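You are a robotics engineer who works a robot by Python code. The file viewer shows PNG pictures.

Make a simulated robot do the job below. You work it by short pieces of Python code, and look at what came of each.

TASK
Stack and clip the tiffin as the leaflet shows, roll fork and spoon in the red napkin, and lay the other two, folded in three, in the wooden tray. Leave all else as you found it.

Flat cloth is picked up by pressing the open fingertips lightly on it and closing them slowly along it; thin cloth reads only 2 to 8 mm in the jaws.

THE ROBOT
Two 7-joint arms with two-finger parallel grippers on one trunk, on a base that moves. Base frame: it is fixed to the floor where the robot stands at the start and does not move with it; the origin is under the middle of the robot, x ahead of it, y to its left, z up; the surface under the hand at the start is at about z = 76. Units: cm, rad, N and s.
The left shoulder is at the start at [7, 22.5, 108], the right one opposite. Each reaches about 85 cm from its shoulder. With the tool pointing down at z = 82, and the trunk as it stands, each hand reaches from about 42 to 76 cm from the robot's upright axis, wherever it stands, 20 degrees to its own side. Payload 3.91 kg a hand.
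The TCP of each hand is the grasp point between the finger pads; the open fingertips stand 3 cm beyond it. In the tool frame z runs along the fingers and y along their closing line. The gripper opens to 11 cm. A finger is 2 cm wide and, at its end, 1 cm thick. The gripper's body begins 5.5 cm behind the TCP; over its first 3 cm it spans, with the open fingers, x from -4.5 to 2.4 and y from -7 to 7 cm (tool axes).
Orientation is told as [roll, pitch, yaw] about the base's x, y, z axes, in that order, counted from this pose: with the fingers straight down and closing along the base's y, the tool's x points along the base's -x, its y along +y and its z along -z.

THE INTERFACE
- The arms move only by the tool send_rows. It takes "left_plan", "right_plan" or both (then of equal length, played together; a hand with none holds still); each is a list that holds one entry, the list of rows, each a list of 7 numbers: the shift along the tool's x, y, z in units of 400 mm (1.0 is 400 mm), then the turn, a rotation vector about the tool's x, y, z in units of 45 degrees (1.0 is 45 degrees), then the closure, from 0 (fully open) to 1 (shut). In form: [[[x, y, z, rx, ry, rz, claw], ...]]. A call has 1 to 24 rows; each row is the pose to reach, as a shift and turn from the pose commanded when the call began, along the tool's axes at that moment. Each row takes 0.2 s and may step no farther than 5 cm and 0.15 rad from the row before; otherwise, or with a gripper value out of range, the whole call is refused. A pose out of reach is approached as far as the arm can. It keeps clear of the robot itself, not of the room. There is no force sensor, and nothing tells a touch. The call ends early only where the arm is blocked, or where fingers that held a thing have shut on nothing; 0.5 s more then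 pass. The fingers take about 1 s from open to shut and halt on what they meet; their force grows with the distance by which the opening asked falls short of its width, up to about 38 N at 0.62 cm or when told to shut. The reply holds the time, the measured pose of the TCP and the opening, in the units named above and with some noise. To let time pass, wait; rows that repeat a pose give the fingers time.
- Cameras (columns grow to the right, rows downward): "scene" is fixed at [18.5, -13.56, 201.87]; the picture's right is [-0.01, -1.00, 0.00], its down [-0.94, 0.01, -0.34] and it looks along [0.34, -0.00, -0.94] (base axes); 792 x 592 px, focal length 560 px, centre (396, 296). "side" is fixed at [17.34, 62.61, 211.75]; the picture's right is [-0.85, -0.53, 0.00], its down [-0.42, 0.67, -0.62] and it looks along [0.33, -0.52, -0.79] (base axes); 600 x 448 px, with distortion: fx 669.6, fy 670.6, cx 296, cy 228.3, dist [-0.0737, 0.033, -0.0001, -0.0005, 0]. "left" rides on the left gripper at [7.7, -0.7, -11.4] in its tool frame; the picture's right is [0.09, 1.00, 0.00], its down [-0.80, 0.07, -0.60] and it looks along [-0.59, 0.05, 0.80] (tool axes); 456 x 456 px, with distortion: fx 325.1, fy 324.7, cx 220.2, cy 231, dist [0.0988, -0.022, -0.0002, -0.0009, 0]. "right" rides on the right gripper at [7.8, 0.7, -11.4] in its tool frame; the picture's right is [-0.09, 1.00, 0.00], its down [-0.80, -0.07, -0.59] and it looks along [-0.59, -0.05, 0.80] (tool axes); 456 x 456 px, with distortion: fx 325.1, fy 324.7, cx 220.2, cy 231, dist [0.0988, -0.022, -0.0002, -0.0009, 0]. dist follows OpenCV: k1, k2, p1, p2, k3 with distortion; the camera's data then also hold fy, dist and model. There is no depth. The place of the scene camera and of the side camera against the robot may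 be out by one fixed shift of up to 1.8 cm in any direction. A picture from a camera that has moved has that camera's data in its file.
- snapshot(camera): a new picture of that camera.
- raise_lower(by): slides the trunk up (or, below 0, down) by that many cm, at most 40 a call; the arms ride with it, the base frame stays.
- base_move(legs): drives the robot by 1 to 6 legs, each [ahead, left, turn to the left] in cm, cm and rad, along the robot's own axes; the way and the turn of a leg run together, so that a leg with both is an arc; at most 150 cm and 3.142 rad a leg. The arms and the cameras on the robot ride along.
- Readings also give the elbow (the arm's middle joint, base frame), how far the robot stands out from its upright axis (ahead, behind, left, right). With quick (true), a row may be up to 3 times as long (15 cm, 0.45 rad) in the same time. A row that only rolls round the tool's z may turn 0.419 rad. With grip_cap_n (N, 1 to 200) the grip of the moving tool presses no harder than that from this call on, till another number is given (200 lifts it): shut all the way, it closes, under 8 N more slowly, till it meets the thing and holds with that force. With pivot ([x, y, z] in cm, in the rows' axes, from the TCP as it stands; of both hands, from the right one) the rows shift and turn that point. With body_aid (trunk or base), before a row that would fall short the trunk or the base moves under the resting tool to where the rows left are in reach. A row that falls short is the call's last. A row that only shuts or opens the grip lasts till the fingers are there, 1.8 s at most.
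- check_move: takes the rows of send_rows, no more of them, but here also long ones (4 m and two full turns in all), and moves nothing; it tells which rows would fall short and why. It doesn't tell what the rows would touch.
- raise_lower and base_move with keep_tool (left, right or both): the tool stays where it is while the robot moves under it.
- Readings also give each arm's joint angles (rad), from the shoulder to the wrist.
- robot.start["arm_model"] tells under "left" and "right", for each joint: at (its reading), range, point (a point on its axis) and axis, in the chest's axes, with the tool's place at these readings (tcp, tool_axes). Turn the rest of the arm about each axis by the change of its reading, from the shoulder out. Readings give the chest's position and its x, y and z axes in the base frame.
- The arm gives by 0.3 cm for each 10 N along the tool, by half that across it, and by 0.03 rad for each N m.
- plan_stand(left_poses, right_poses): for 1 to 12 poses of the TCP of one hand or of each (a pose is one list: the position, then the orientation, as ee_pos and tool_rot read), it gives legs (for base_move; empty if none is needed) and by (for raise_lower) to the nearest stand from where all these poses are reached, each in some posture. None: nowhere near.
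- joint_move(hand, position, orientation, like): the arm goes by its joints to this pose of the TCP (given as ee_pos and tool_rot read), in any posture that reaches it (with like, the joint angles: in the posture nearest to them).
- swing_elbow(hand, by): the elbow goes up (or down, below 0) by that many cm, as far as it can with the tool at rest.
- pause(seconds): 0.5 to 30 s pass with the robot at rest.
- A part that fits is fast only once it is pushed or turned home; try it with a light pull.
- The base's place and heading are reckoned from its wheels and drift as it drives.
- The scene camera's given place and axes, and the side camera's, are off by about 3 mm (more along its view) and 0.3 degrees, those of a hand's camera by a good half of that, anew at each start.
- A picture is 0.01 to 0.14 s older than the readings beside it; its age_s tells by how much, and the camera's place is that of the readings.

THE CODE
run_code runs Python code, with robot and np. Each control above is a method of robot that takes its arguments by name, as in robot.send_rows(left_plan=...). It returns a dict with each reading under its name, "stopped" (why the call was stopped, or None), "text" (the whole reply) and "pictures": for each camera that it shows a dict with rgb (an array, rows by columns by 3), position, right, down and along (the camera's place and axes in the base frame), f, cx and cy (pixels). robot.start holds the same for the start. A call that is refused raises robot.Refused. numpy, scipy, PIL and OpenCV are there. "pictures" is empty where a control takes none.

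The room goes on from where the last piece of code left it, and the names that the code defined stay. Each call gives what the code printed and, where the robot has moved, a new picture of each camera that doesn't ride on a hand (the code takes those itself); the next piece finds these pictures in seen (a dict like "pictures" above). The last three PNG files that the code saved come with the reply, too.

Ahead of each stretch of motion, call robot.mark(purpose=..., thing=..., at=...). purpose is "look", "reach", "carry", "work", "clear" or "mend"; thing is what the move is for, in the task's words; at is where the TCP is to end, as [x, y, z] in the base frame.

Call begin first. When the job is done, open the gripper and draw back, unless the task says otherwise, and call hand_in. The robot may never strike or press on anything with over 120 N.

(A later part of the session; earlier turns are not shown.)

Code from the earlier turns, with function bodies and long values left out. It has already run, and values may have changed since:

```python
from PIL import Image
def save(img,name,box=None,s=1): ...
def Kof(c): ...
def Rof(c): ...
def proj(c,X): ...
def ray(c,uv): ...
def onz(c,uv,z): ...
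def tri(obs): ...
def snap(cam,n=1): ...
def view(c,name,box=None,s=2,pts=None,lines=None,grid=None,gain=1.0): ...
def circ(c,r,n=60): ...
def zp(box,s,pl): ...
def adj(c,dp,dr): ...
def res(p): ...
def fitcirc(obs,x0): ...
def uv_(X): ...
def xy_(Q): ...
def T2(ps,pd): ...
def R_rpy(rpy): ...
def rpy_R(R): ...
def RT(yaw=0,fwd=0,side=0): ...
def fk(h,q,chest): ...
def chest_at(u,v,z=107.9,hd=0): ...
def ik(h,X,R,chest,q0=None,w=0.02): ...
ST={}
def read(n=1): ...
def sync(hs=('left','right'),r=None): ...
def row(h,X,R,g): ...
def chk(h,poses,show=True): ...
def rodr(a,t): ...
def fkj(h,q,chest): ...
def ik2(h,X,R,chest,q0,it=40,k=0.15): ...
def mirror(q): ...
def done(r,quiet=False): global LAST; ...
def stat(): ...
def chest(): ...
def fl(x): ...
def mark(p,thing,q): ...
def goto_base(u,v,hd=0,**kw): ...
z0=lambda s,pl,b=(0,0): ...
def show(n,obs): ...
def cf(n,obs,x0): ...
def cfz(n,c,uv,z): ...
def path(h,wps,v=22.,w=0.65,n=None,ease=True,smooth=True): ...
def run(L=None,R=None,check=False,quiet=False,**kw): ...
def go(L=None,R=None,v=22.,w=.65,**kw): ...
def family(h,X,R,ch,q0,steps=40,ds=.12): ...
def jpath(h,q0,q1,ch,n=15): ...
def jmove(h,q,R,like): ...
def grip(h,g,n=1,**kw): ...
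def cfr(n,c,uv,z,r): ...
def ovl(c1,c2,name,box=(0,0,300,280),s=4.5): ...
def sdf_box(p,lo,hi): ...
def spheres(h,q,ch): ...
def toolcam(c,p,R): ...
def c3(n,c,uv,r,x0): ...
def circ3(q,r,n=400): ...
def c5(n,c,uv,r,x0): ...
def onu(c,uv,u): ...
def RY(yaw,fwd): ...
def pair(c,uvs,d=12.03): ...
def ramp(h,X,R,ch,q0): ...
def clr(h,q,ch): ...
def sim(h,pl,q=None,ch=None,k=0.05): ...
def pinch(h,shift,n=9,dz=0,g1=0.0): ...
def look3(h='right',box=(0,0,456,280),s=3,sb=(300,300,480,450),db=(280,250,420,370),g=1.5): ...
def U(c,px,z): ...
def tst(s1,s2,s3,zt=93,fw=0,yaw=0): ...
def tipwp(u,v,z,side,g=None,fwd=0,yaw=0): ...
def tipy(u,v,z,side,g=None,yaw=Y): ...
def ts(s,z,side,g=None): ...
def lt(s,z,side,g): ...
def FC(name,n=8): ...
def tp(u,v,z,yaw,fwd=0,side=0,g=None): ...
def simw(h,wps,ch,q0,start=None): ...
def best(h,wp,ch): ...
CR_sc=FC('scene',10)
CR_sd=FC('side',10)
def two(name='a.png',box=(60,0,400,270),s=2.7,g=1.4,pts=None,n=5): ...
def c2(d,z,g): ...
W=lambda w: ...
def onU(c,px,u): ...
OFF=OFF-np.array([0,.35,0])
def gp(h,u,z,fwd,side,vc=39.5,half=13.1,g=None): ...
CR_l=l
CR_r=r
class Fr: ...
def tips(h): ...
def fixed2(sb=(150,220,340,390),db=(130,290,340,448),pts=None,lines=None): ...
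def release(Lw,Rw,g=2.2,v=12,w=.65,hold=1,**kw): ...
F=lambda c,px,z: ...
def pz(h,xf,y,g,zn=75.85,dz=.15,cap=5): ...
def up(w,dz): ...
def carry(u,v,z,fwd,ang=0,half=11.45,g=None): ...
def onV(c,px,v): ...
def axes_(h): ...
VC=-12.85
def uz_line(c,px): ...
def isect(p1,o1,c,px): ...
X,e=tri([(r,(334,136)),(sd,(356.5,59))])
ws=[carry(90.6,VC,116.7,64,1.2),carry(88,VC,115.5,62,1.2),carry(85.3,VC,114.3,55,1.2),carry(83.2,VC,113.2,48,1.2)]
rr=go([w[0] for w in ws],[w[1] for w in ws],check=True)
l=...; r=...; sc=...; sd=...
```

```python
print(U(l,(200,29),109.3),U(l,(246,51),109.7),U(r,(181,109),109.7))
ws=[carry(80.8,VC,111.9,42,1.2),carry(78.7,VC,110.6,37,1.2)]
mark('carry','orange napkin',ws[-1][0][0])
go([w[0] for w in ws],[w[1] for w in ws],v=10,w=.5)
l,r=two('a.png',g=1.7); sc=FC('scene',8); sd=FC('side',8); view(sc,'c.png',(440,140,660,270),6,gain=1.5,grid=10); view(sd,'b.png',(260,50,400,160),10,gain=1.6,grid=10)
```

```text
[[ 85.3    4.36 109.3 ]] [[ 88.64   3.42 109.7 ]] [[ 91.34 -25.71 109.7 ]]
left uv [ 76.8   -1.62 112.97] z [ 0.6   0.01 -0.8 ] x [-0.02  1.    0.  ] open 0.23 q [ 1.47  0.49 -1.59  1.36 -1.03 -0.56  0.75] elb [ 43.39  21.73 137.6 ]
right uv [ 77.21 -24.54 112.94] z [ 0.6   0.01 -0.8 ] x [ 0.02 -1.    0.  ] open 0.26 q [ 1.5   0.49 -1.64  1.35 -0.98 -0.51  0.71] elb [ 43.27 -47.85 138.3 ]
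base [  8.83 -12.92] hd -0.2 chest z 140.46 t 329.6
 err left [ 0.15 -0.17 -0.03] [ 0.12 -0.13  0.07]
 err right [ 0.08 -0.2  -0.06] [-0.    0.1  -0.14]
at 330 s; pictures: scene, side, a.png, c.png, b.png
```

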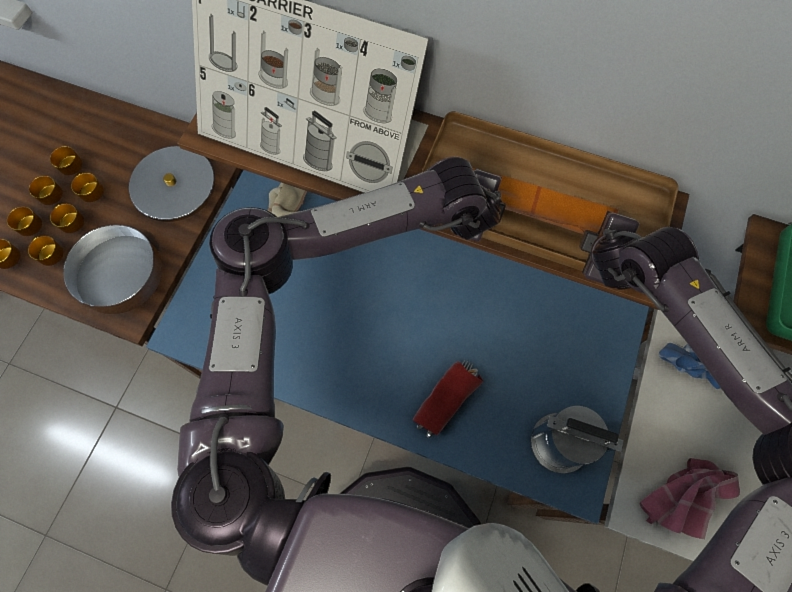

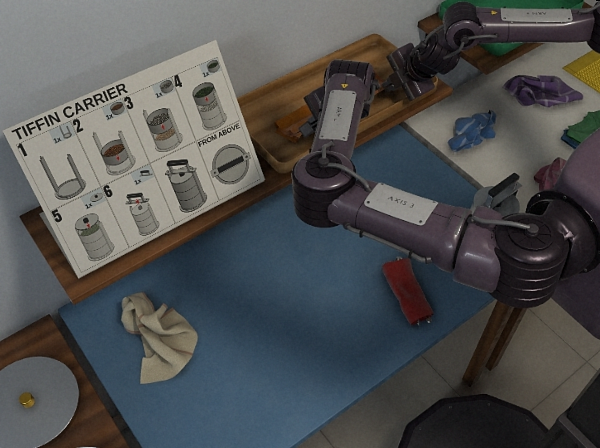

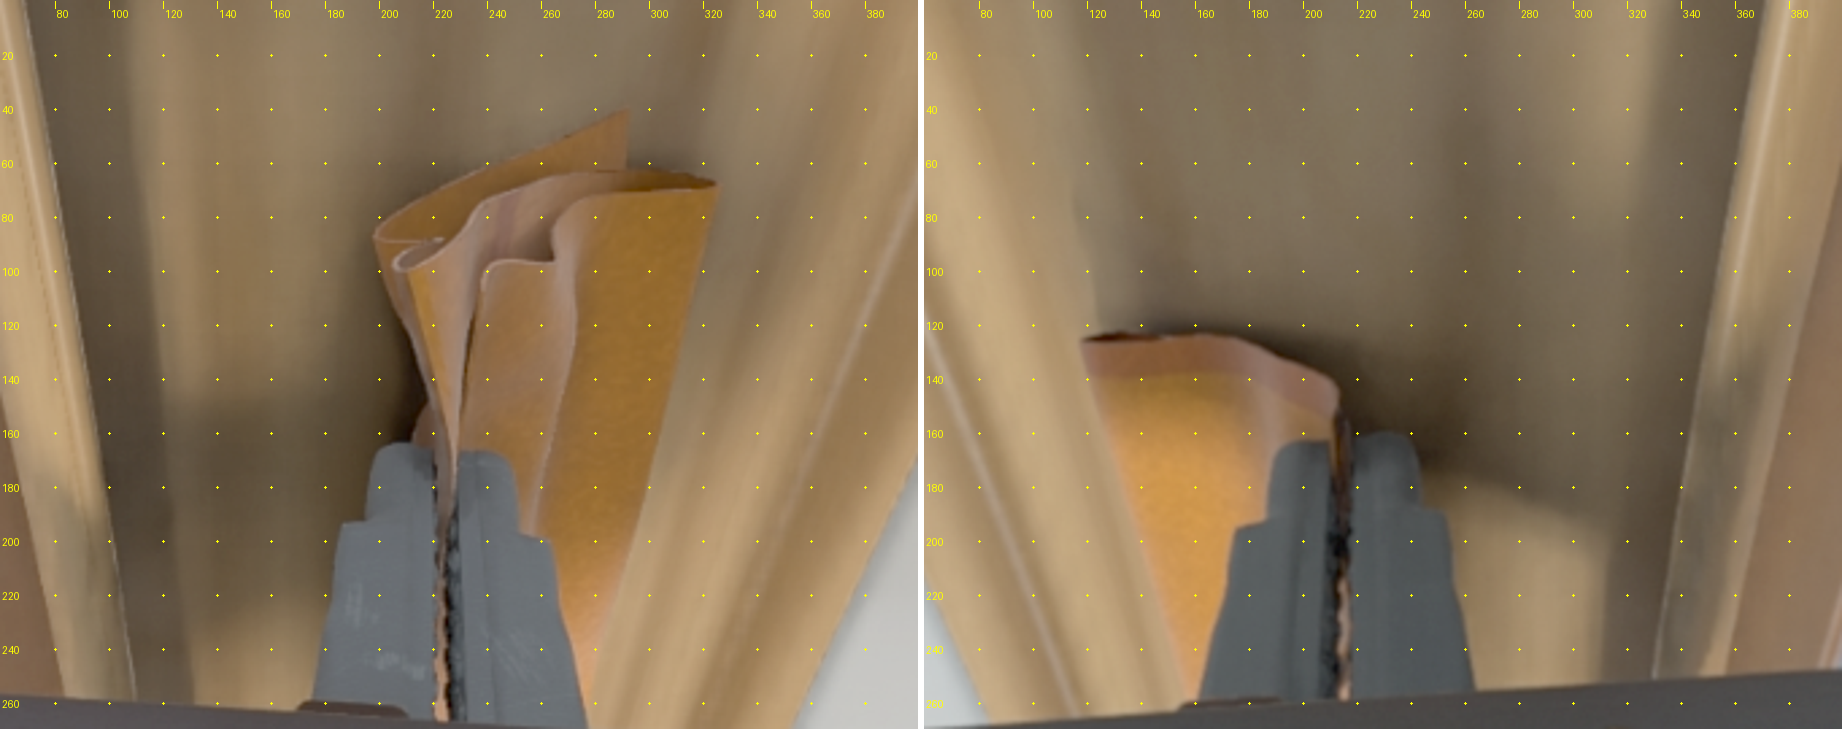

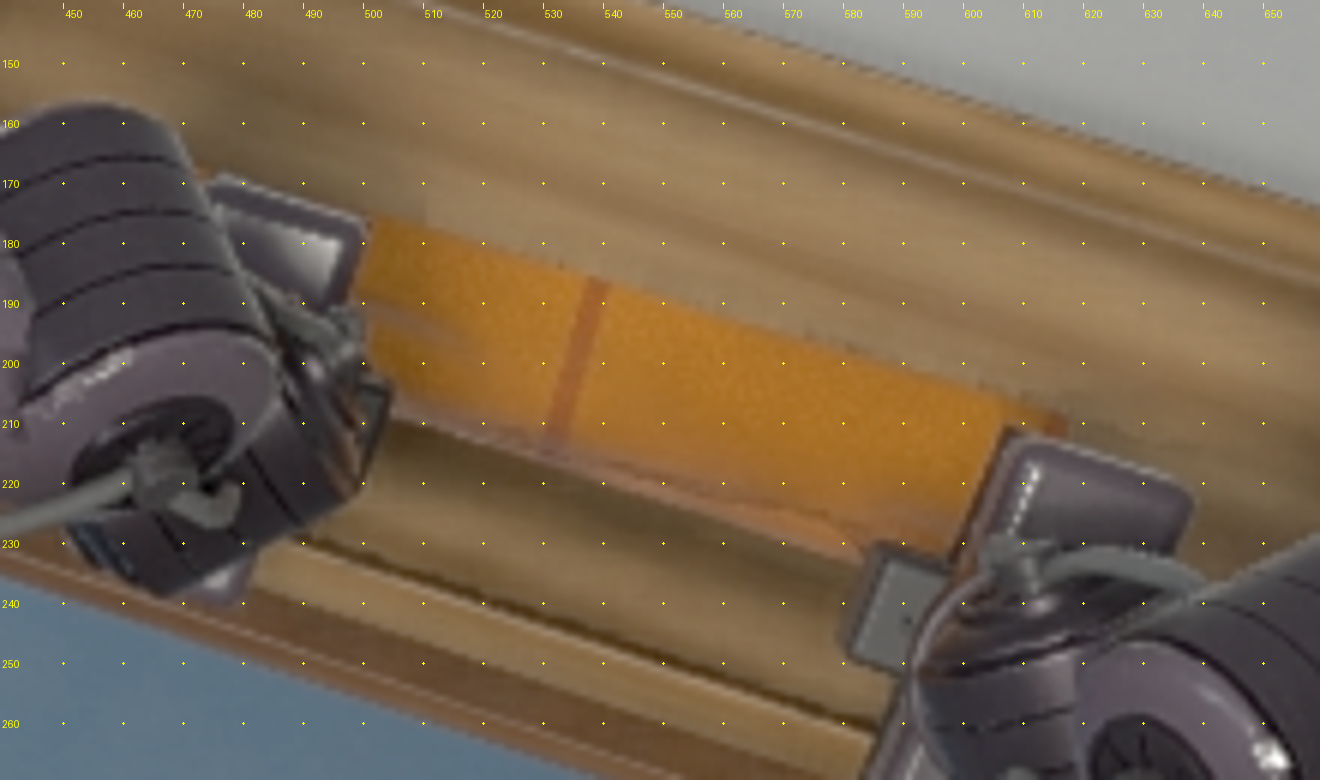

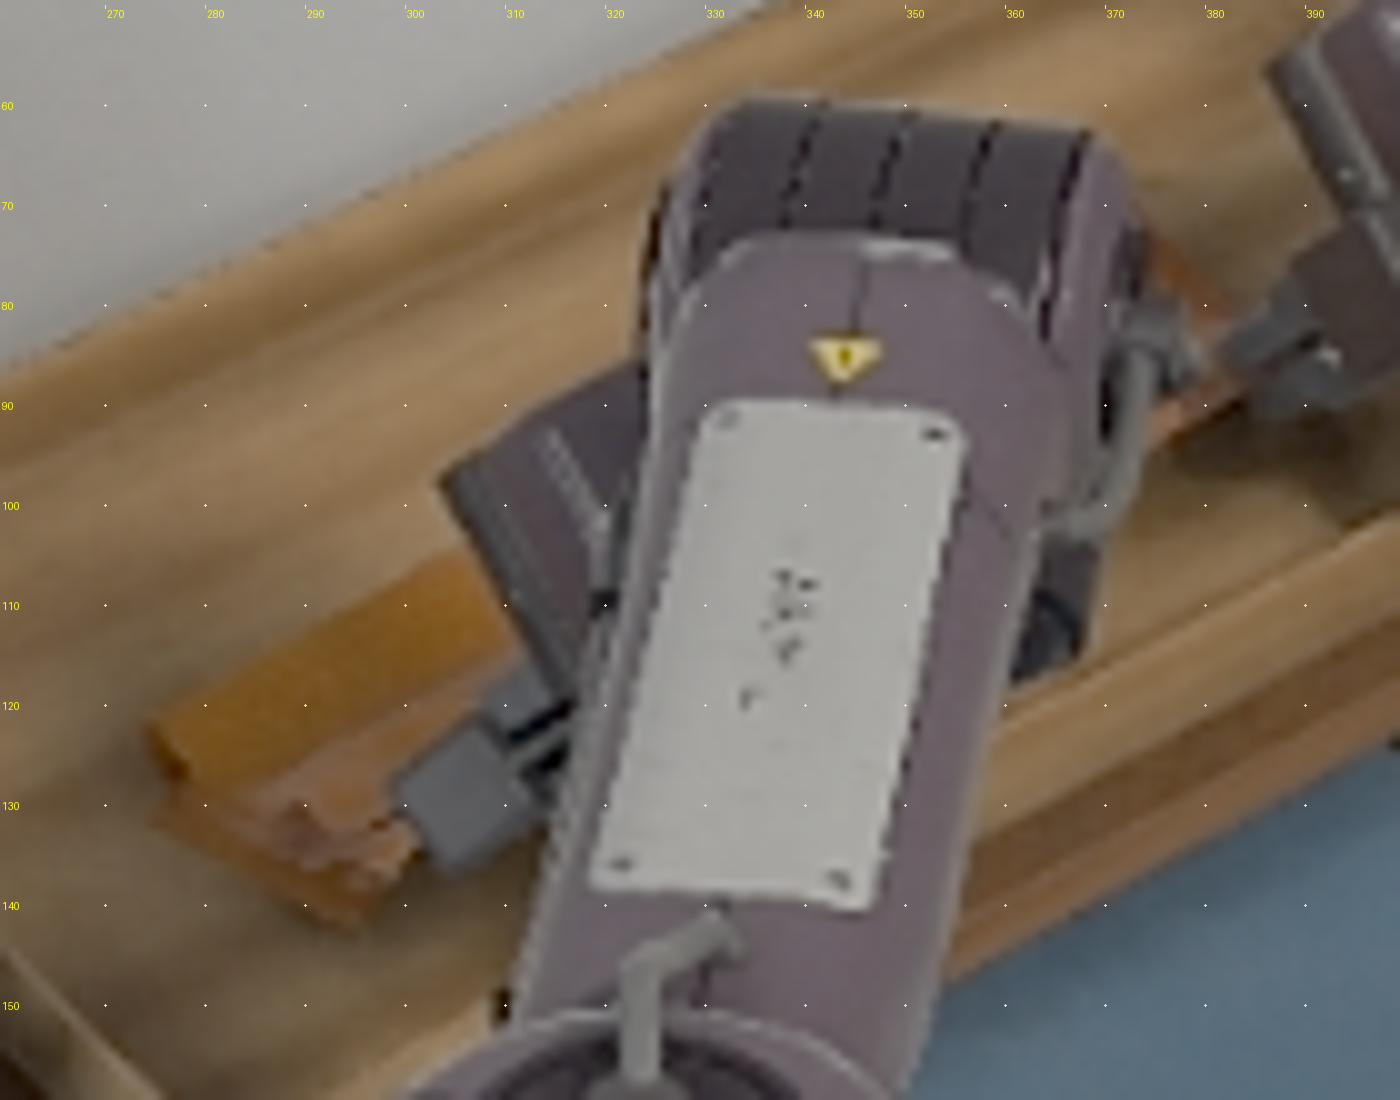

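```python
th=np.radians(37); nrm=np.array([np.cos(th),np.sin(th)])
o=np.array([78.7,110.6])+0.9*nrm
ws=[carry(o[0],VC,o[1],37,1.2,g=2.0),carry(o[0]-3.4,VC,o[1]+3.1,37,1.2,g=2.0),carry(o[0]-4.5,VC,o[1]+7,33,1.2,g=2.4)]
mark('clear','orange napkin',ws[-1][0][0])
old={h:dict(ST[h]) for h in ST}; PP={}
for i,h in enumerate(('left','right')):
    p0=W(ws[0][i]); pre=[((old[h]['p']+p0[0])/2,p0[1],2.0),p0,p0]
    ST[h].update(p=p0[0],R=p0[1],g=2.0); PP[h]=pre+path(h,[w[i] for w in ws[1:]],v=10); ST[h].update(old[h])
run(PP['left'],PP['right'])
l,r=two('a.png',g=1.7); sc=FC('scene',8); sd=FC('side',8); view(sc,'c.png',(440,140,660,270),6,gain=1.5,grid=10); view(sd,'b.png',(260,50,400,160),10,gain=1.6,grid=10)
```

```text
left uv [ 73.2   -1.62 120.62] z [ 0.55  0.01 -0.84] x [-0.02  1.    0.  ] open 2.33 q [ 1.59  0.52 -1.49  1.49 -1.32 -0.47  0.92] elb [ 43.07  22.57 141.3 ]
right uv [ 73.69 -24.53 120.6 ] z [ 0.55  0.01 -0.84] x [ 0.02 -1.   -0.  ] open 2.36 q [ 1.62  0.53 -1.54  1.49 -1.26 -0.42  0.87] elb [ 42.85 -48.98 142.  ]
base [  8.83 -12.92] hd -0.2 chest z 140.52 t 332.0
 err left [ 0.16 -0.18 -0.04] [ 0.   -0.12 -0.05]
 err right [ 0.16 -0.2  -0.06] [ 0.17 -0.11 -0.08]
at 332 s; pictures: scene, side, a.png, c.png, b.png
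```

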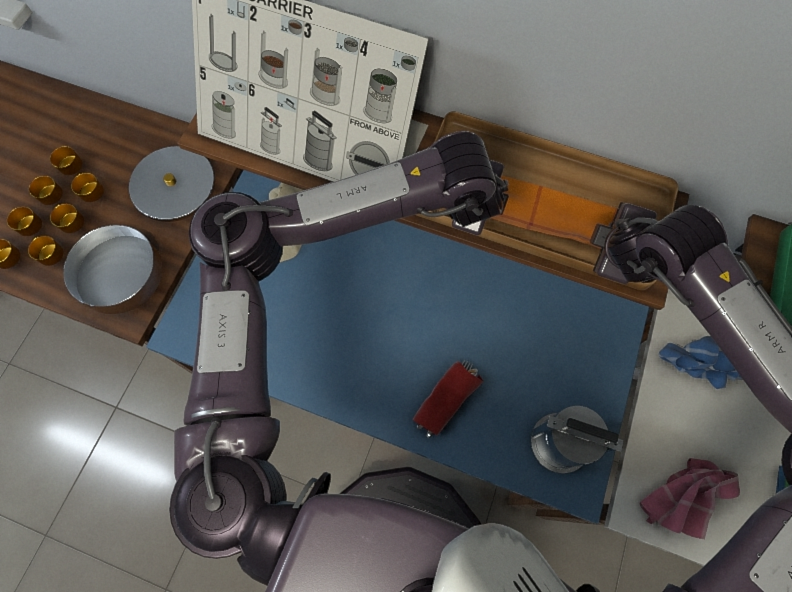

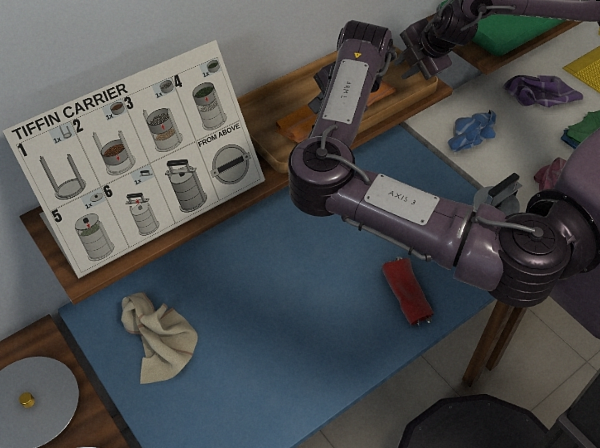

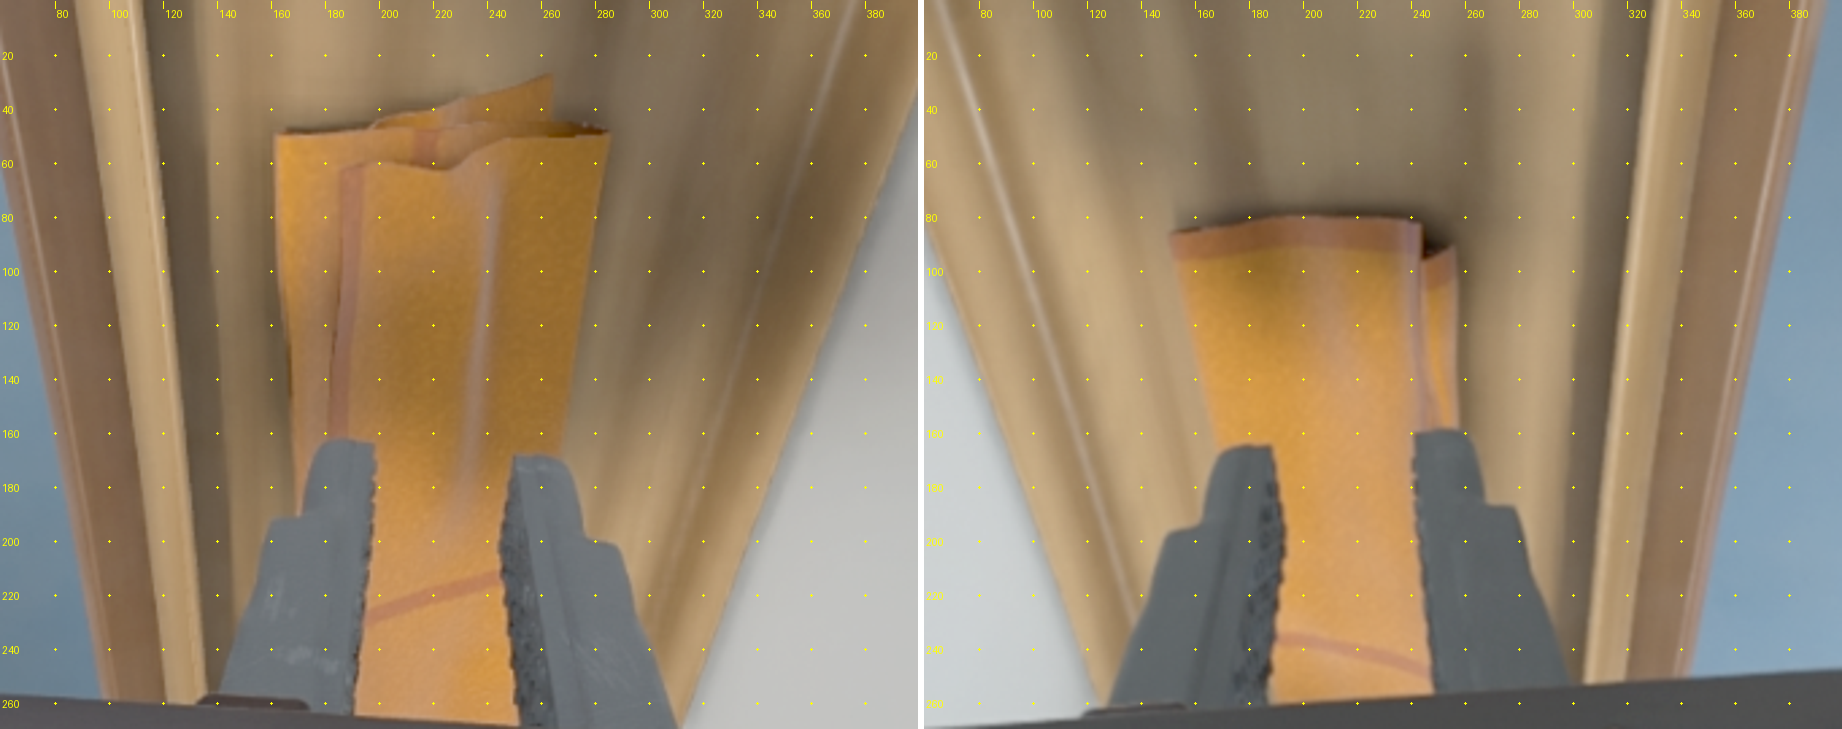

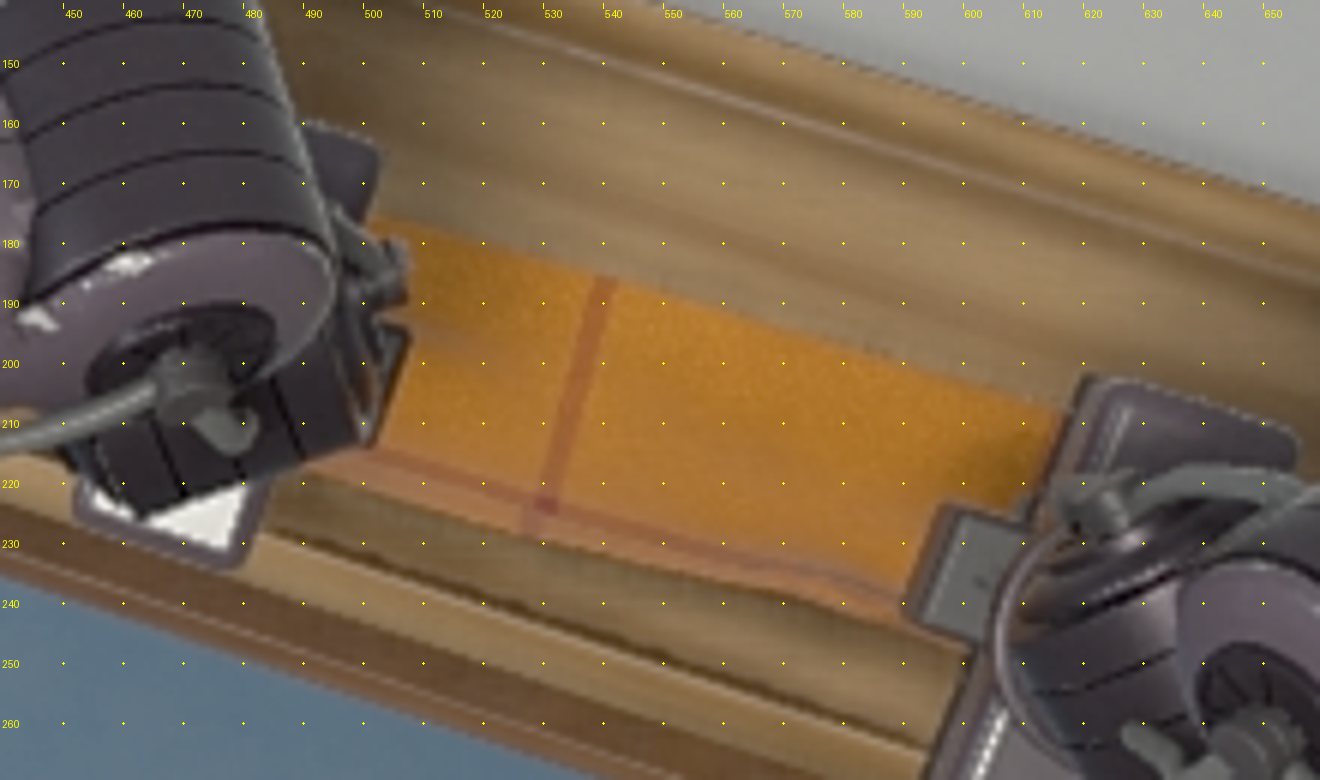

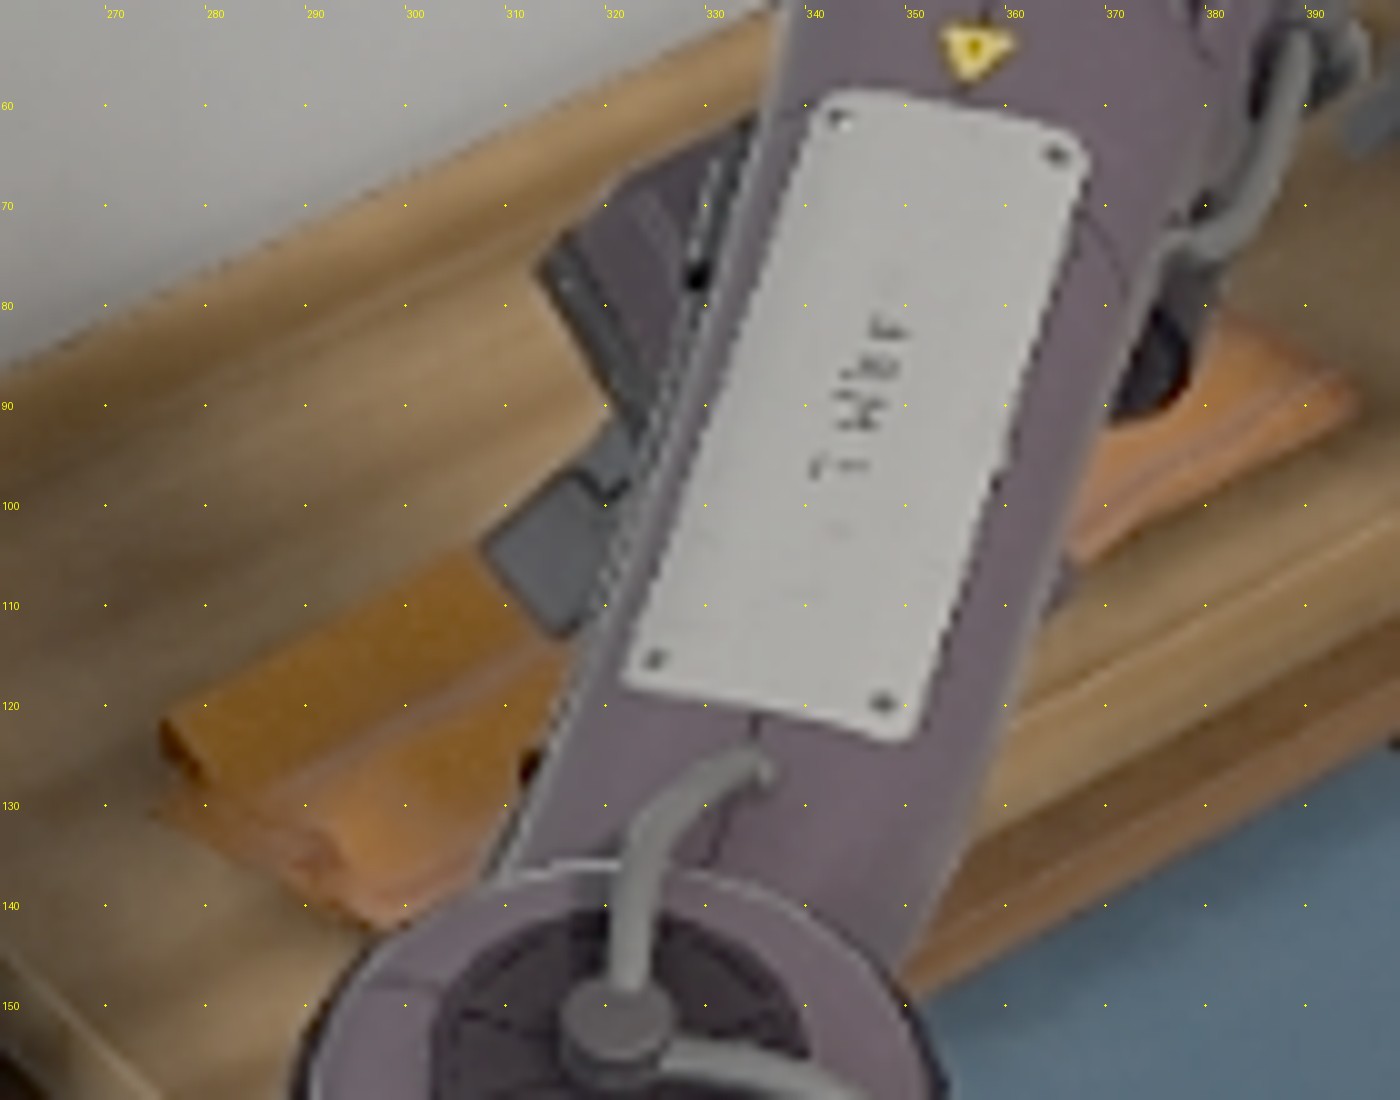

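```python
for nm,c,px,z in [('L near fold',l,(162,49),109.8),('L far fold',l,(285,49),109.8),('L bottom corner',l,(263,27),109.3),('L flap edge',l,(185,61),110),('R near',r,(256,90),110.3),('R far',r,(151,86),109.9),('R flap',r,(244,82),110.8),('mid far',sc,(540.5,186),109.9),('mid near',sc,(527,228),109.9)]:
    print(nm,U(c,px,z).round(1))
view(sd,'a.png',(105,280,215,395),11,gain=1.5,grid=10)
view(CR_sc,'b.png',(220,170,320,275),11,gain=1.5,grid=10)
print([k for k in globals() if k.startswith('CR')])
i1=view(CR_l,None,None,2.2,gain=1.3,grid=20); i2=view(CR_r,None,None,2.2,gain=1.3,grid=20)
im=Image.new('RGB',(i1.width*2,i1.height)); im.paste(i1,(0,0)); im.paste(i2,(i1.width,0)); im.save('c.png')
```

```text
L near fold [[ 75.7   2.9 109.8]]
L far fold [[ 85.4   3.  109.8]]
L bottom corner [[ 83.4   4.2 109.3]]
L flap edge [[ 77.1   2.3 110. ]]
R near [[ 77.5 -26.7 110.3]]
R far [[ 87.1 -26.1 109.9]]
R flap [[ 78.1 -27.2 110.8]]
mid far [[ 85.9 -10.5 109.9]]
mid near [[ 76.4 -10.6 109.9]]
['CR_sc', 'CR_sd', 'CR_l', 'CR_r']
at 332 s; pictures: a.png, b.png
```

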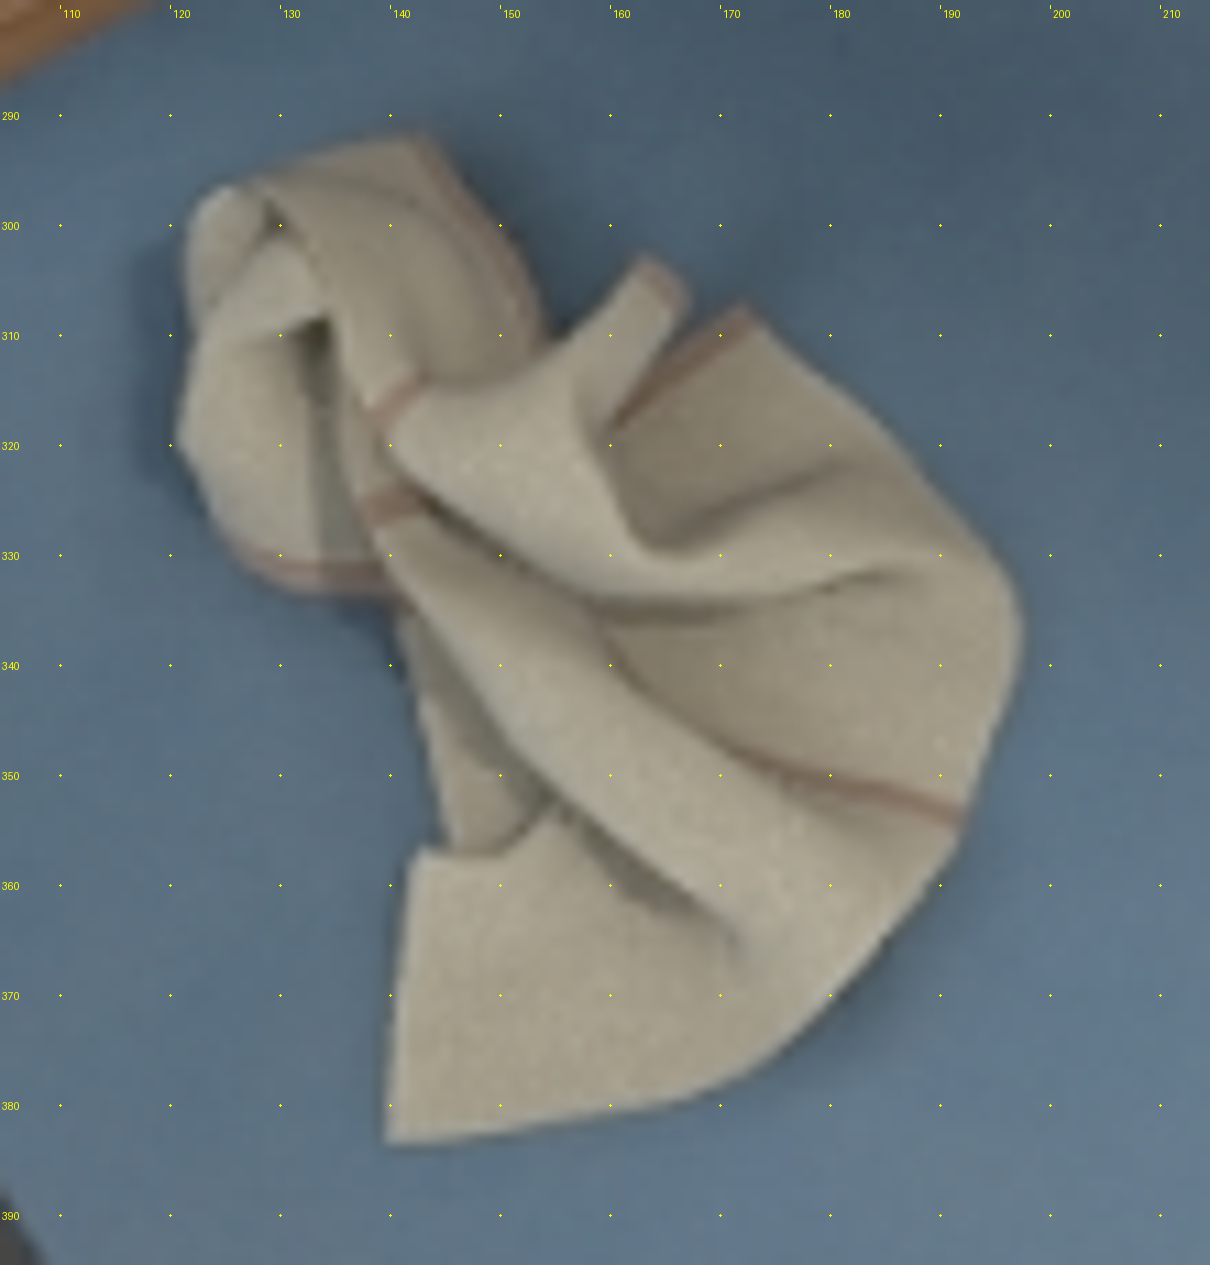

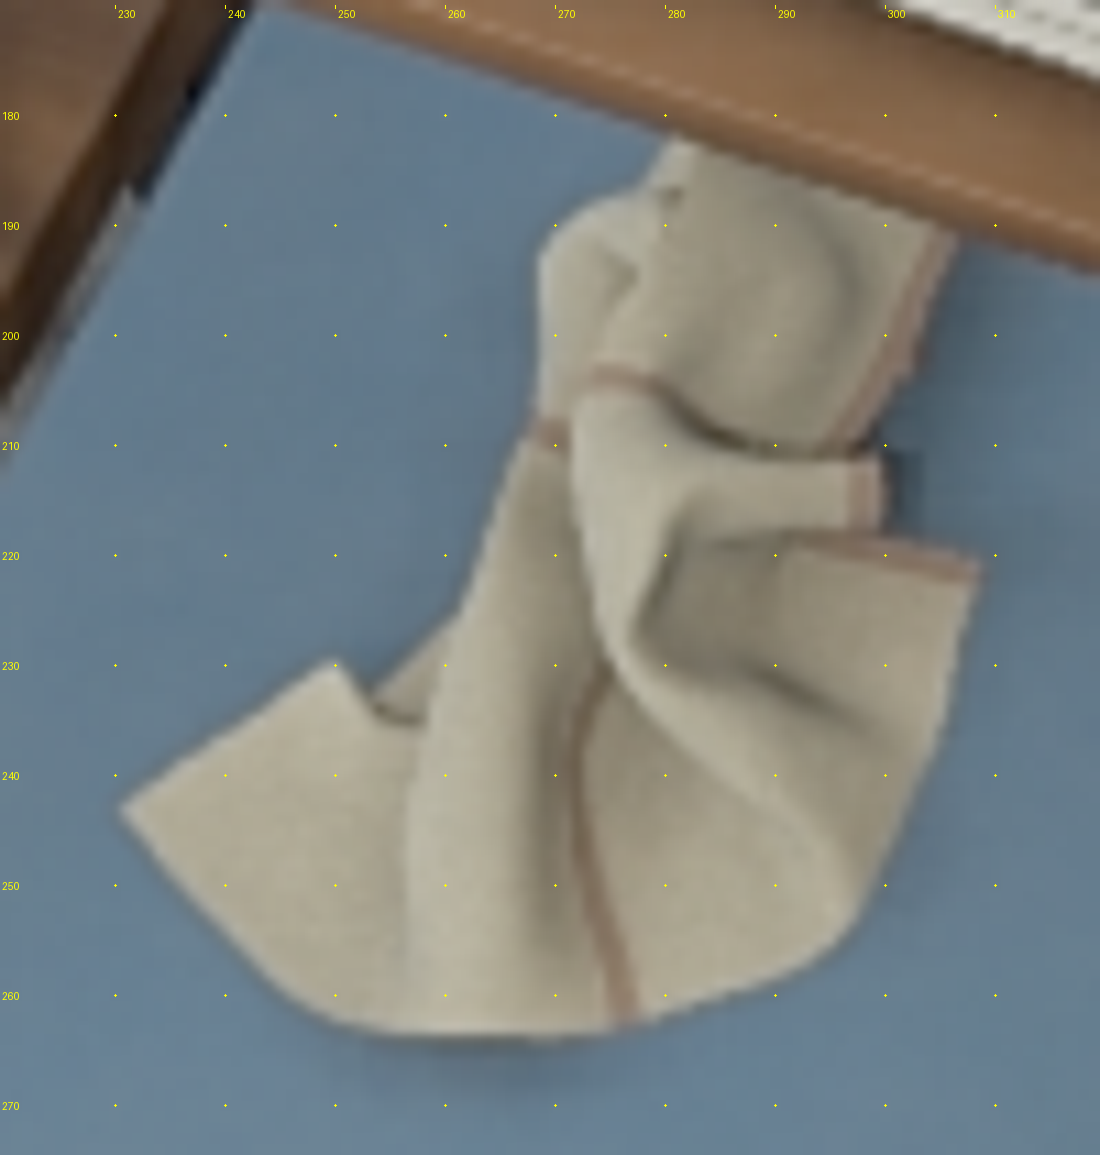

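```python
c=CR_sc; d=CR_sd
for nm,p1,p2 in [('A',(230.5,243),(139.5,383.3)),('B',(308.5,220.5),(172.5,307.3)),('Aside',(250,229.7),(142,357)),('stripe',(276,262.5),(191.7,353.7)),('pleat tip',(299.5,211.5),(163,303)),('pleat tip2',(299.5,218.3),(167.3,307)),('heap',(274,204),(139,318))]:
    X,e=tri([(c,p1),(d,p2)]); print(nm,uv_(X).round(1),e)
for nm,p in [('A edge',(240,254.5)),('A edge',(245,260)),('B edge',(305.5,235)),('B edge',(301,246)),('B side',(293,217.8))]: print(nm,U(c,p,76.3).round(1))
print('side B', U(d,(160,317),76.3).round(1),U(d,(182,316),76.3).round(1),'side A',U(d,(160,380.5),76.3).round(1))
view(CR_l,'a.png',(0,0,456,280),3,gain=1.3,grid=20); view(CR_r,'b.png',(0,0,456,280),3,gain=1.3,grid=20)
```

```text
A [65.7 55.2 76.1] [array([ 0. , -0.3]), array([0.3, 0.2])]
B [78.2 39.4 76.3] [array([-0. ,  0.1]), array([-0.1, -0.1])]
Aside [70.3 51.7 77.3] [array([ 0. , -0.4]), array([0.3, 0.3])]
stripe [64.8 42.2 76.5] [array([ 0. , -0.4]), array([0.3, 0.3])]
pleat tip [78.2 41.3 79.9] [array([ 0. , -0.2]), array([0.1, 0.1])]
pleat tip2 [76.9 40.8 79.1] [array([ 0. , -0.8]), array([0.6, 0.6])]
heap [77.6 47.8 80.5] [array([ 0. , -0.2]), array([0.2, 0.2])]
A edge [[63.5 51.4 76.3]]
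A edge [[62.6 49.6 76.3]]
B edge [[74.2 38.5 76.3]]
B edge [[71.  38.3 76.3]]
B side [[77.5 43.4 76.3]]
side B [[77.6 43.1 76.3]] [[74.7 38.8 76.3]] side A [[63.6 51.2 76.3]]
at 332 s; pictures: a.png, b.png
```

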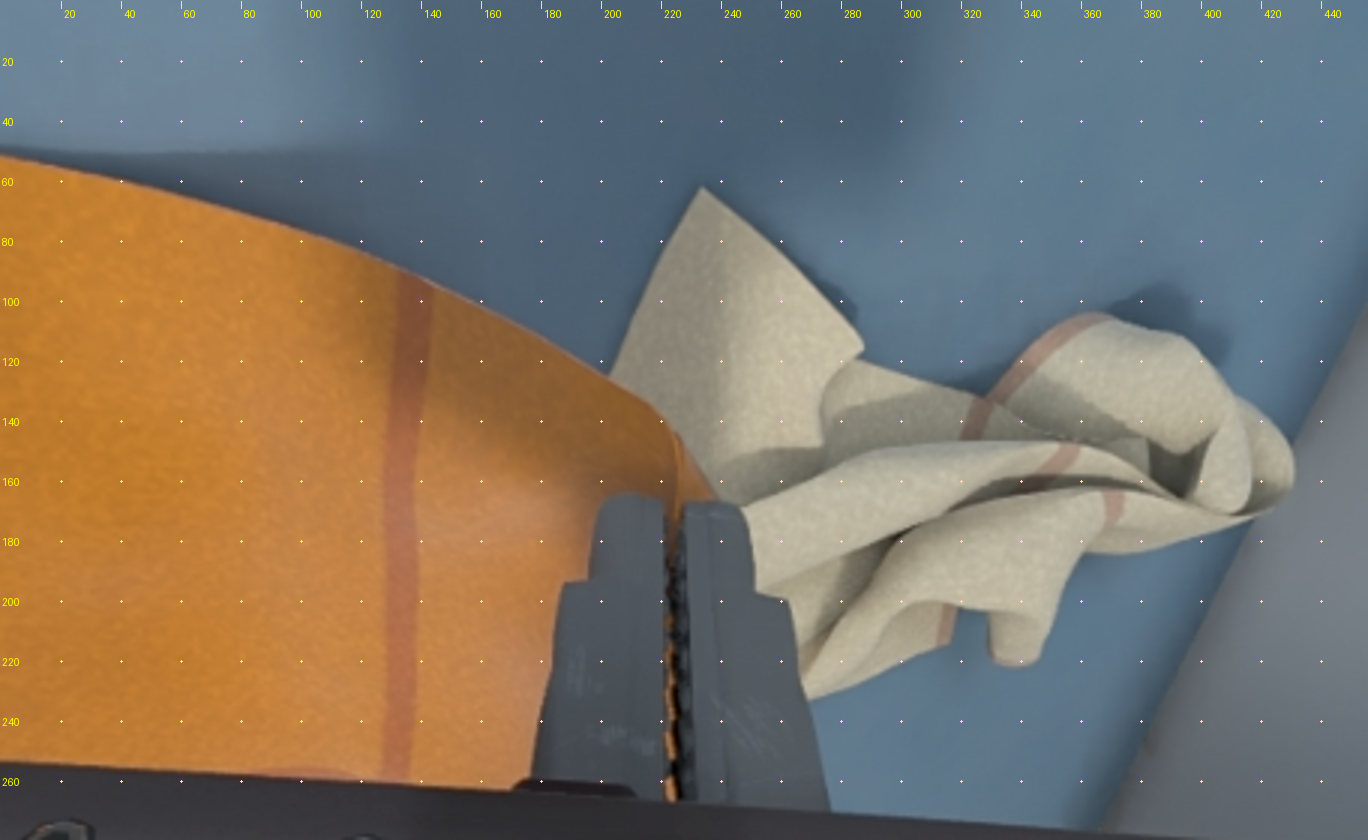

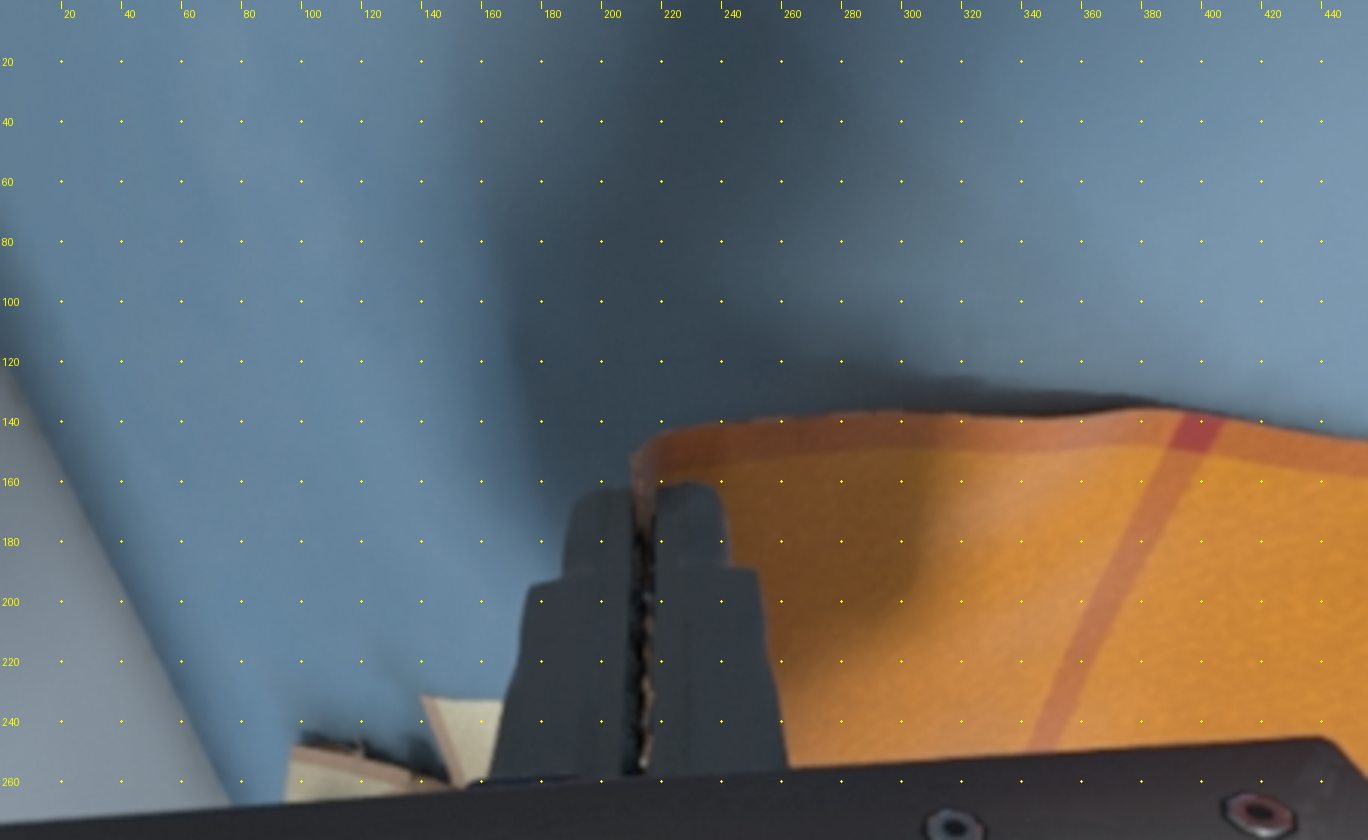

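```python
def LW(h,u,v,z,n,lean=0,g=None,low=True):
    "fingertips on a corner; n = heading (deg) of the closing line into the cloth; lean>0: top of the tool leans inward along the held edge; (u,v,z) = lowest fingertip edge shifted to finger centre"
    f=Fr((u,v),n); sg=1 if h=='left' else -1
    w=f.w(h,0,0,z+abs(np.sin(np.radians(lean))),0,-lean,g)
    return w
OFF0=OFF.copy(); OFF[:]=[-0.55,1.4,0]
wB=LW('right',74.8,42.3,76,100,28); print(uv_(wB[1][:,2]),uv_(wB[1][:,0]))
arc=[LW('right',71,34,76,58,20),LW('right',62,28,76,15,3),LW('right',55,27,76,-8,0)]
for bu,bv,cz,hd in [(8,40,118,0),(8,42,124,0),(10,40,122,0),(12,40,126,0),(8,46,120,0),(10,38,122,10)]:
    ch=chest_at(bu+.6,bv,cz,hd); mg,q=best('right',wB,ch); print((bu,bv,cz,hd),'mg',round(mg,2),q)
    if q is not None:
        q1,e,m,P_=ik2('right',xy_(wB[0]),wB[1],ch,np.array([.9,.5,-1.3,1.2,-1,-.4,-1.]),it=60,k=.15); print('  from elbow-out',q1.round(2),round(e,2),round(m,2),clr('right',q1,ch),uv_(P_[3]))
        simw('right',arc,ch,q1,start=wB)
        wA=LW('left',62.5,50,76,-15,0); q2,e,m,P_=ik2('left',xy_(wA[0]),wA[1],ch,np.array([.6,.3,-1,1.2,-1,-.8,.4]),it=60,k=.15); print('  left',q2.round(2),round(e,2),round(m,2),clr('left',q2,ch),uv_(P_[3]))
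OFF[:]=OFF0
```

```text
[ 0.46  0.08 -0.88] [0.87 0.15 0.47]
(8, 40, 118, 0) mg 0.47 [ 1.3   0.07 -1.65  0.92 -0.9  -0.43 -1.03]
  from elbow-out [ 1.17  0.09 -1.4   0.91 -0.92 -0.61 -1.23] 0.0 0.49 (0.7, 39.3) [ 43.12  17.04 106.76]
right n 17 maxerr 3.84 minmg 0.01 shelf -2.4 tif 28.3 q [ 1.29  0.58 -1.61  1.59 -1.38 -0.23  1.13] elb [ 40.5    3.02 110.9 ]
  left [ 1.53  0.29 -1.97  1.24 -1.18  0.1   0.71] 0.0 0.29 (1.4, 70.6) [ 44.52  69.57 116.18]
(8, 42, 124, 0) mg 0.49 [ 0.9   0.09 -1.08  0.85 -0.66 -0.79 -1.73]
  from elbow-out [ 1.08  0.09 -1.44  0.82 -0.76 -0.56 -1.36] 0.0 0.49 (1.3, 42.3) [ 41.97  18.99 110.27]
right n 17 maxerr 5.56 minmg 0.01 shelf -0.7 tif 30.1 q [ 0.84  0.54 -1.11  1.42 -1.46 -0.6   0.84] elb [ 35.69   5.79 106.97]
  left [ 1.21  0.22 -1.6   0.98 -1.29 -0.23  0.47] 0.0 0.18 (-0.3, 70.6) [ 43.12  69.36 113.57]
(10, 40, 122, 0) mg 0.5 [ 0.87  0.09 -1.04  0.98 -0.72 -0.9  -1.67]
  from elbow-out [ 1.09  0.11 -1.43  0.94 -0.83 -0.64 -1.26] 0.0 0.51 (0.8, 39.3) [ 44.12  16.45 108.59]
right n 17 maxerr 5.39 minmg 0.01 shelf -1.6 tif 27.5 q [ 1.05  0.58 -1.41  1.56 -1.43 -0.43  1.05] elb [ 40.13   2.86 109.4 ]
  left [ 1.38  0.33 -1.85  1.24 -1.19 -0.06  0.66] 0.0 0.27 (0.4, 70.6) [ 45.72  70.53 116.07]
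(12, 40, 126, 0) mg 0.52 [ 0.84  0.11 -1.16  0.98 -0.63 -0.84 -1.63]
  from elbow-out [ 1.02  0.12 -1.47  0.95 -0.73 -0.65 -1.29] 0.0 0.52 (0.9, 39.7) [ 45.01  16.22 110.6 ]
right n 17 maxerr 2.63 minmg 0.01 shelf -0.8 tif 36.3 q [ 0.05 -0.16  0.07  1.6  -1.14 -1.75 -0.36] elb [22.96 22.23 96.59]
  left [ 1.19  0.35 -1.68  1.21 -1.22 -0.25  0.57] 0.0 0.24 (-0.5, 70.6) [ 46.02  71.25 115.17]
(8, 46, 120, 0) mg 0.63 [ 1.27  0.24 -1.68  1.04 -0.84 -0.42 -1.08]
  from elbow-out [ 1.14  0.25 -1.43  1.03 -0.87 -0.57 -1.27] 0.0 0.6 (1.0, 40.8) [ 42.27  18.15 108.07]
right n 17 maxerr 1.64 minmg 0.01 shelf -2.0 tif 30.8 q [ 1.15  0.72 -1.46  1.58 -1.39 -0.31  0.95] elb [ 37.08   5.34 110.56]
  left [ 1.4   0.12 -1.83  1.04 -1.25 -0.    0.67] 0.0 0.22 (0.8, 70.6) [ 44.81  70.52 114.56]
(10, 38, 122, 10) mg 0.67 [ 0.74  0.27 -0.89  1.17 -0.73 -1.   -1.63]
  from elbow-out [ 1.07  0.33 -1.41  1.13 -0.87 -0.69 -1.11] 0.0 0.59 (0.1, 36.9) [ 47.69  14.04 108.52]
right n 17 maxerr 1.79 minmg 0.01 shelf -3.1 tif 26.6 q [ 1.06  0.78 -1.46  1.72 -1.36 -0.39  1.19] elb [ 44.05   1.18 111.26]
  left [ 1.31  0.1  -1.74  0.97 -1.27 -0.11  0.45] 0.0 0.19 (0.3, 70.6) [ 41.62  67.49 114.01]
at 332 s; pictures: none, as the robot has not moved
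```

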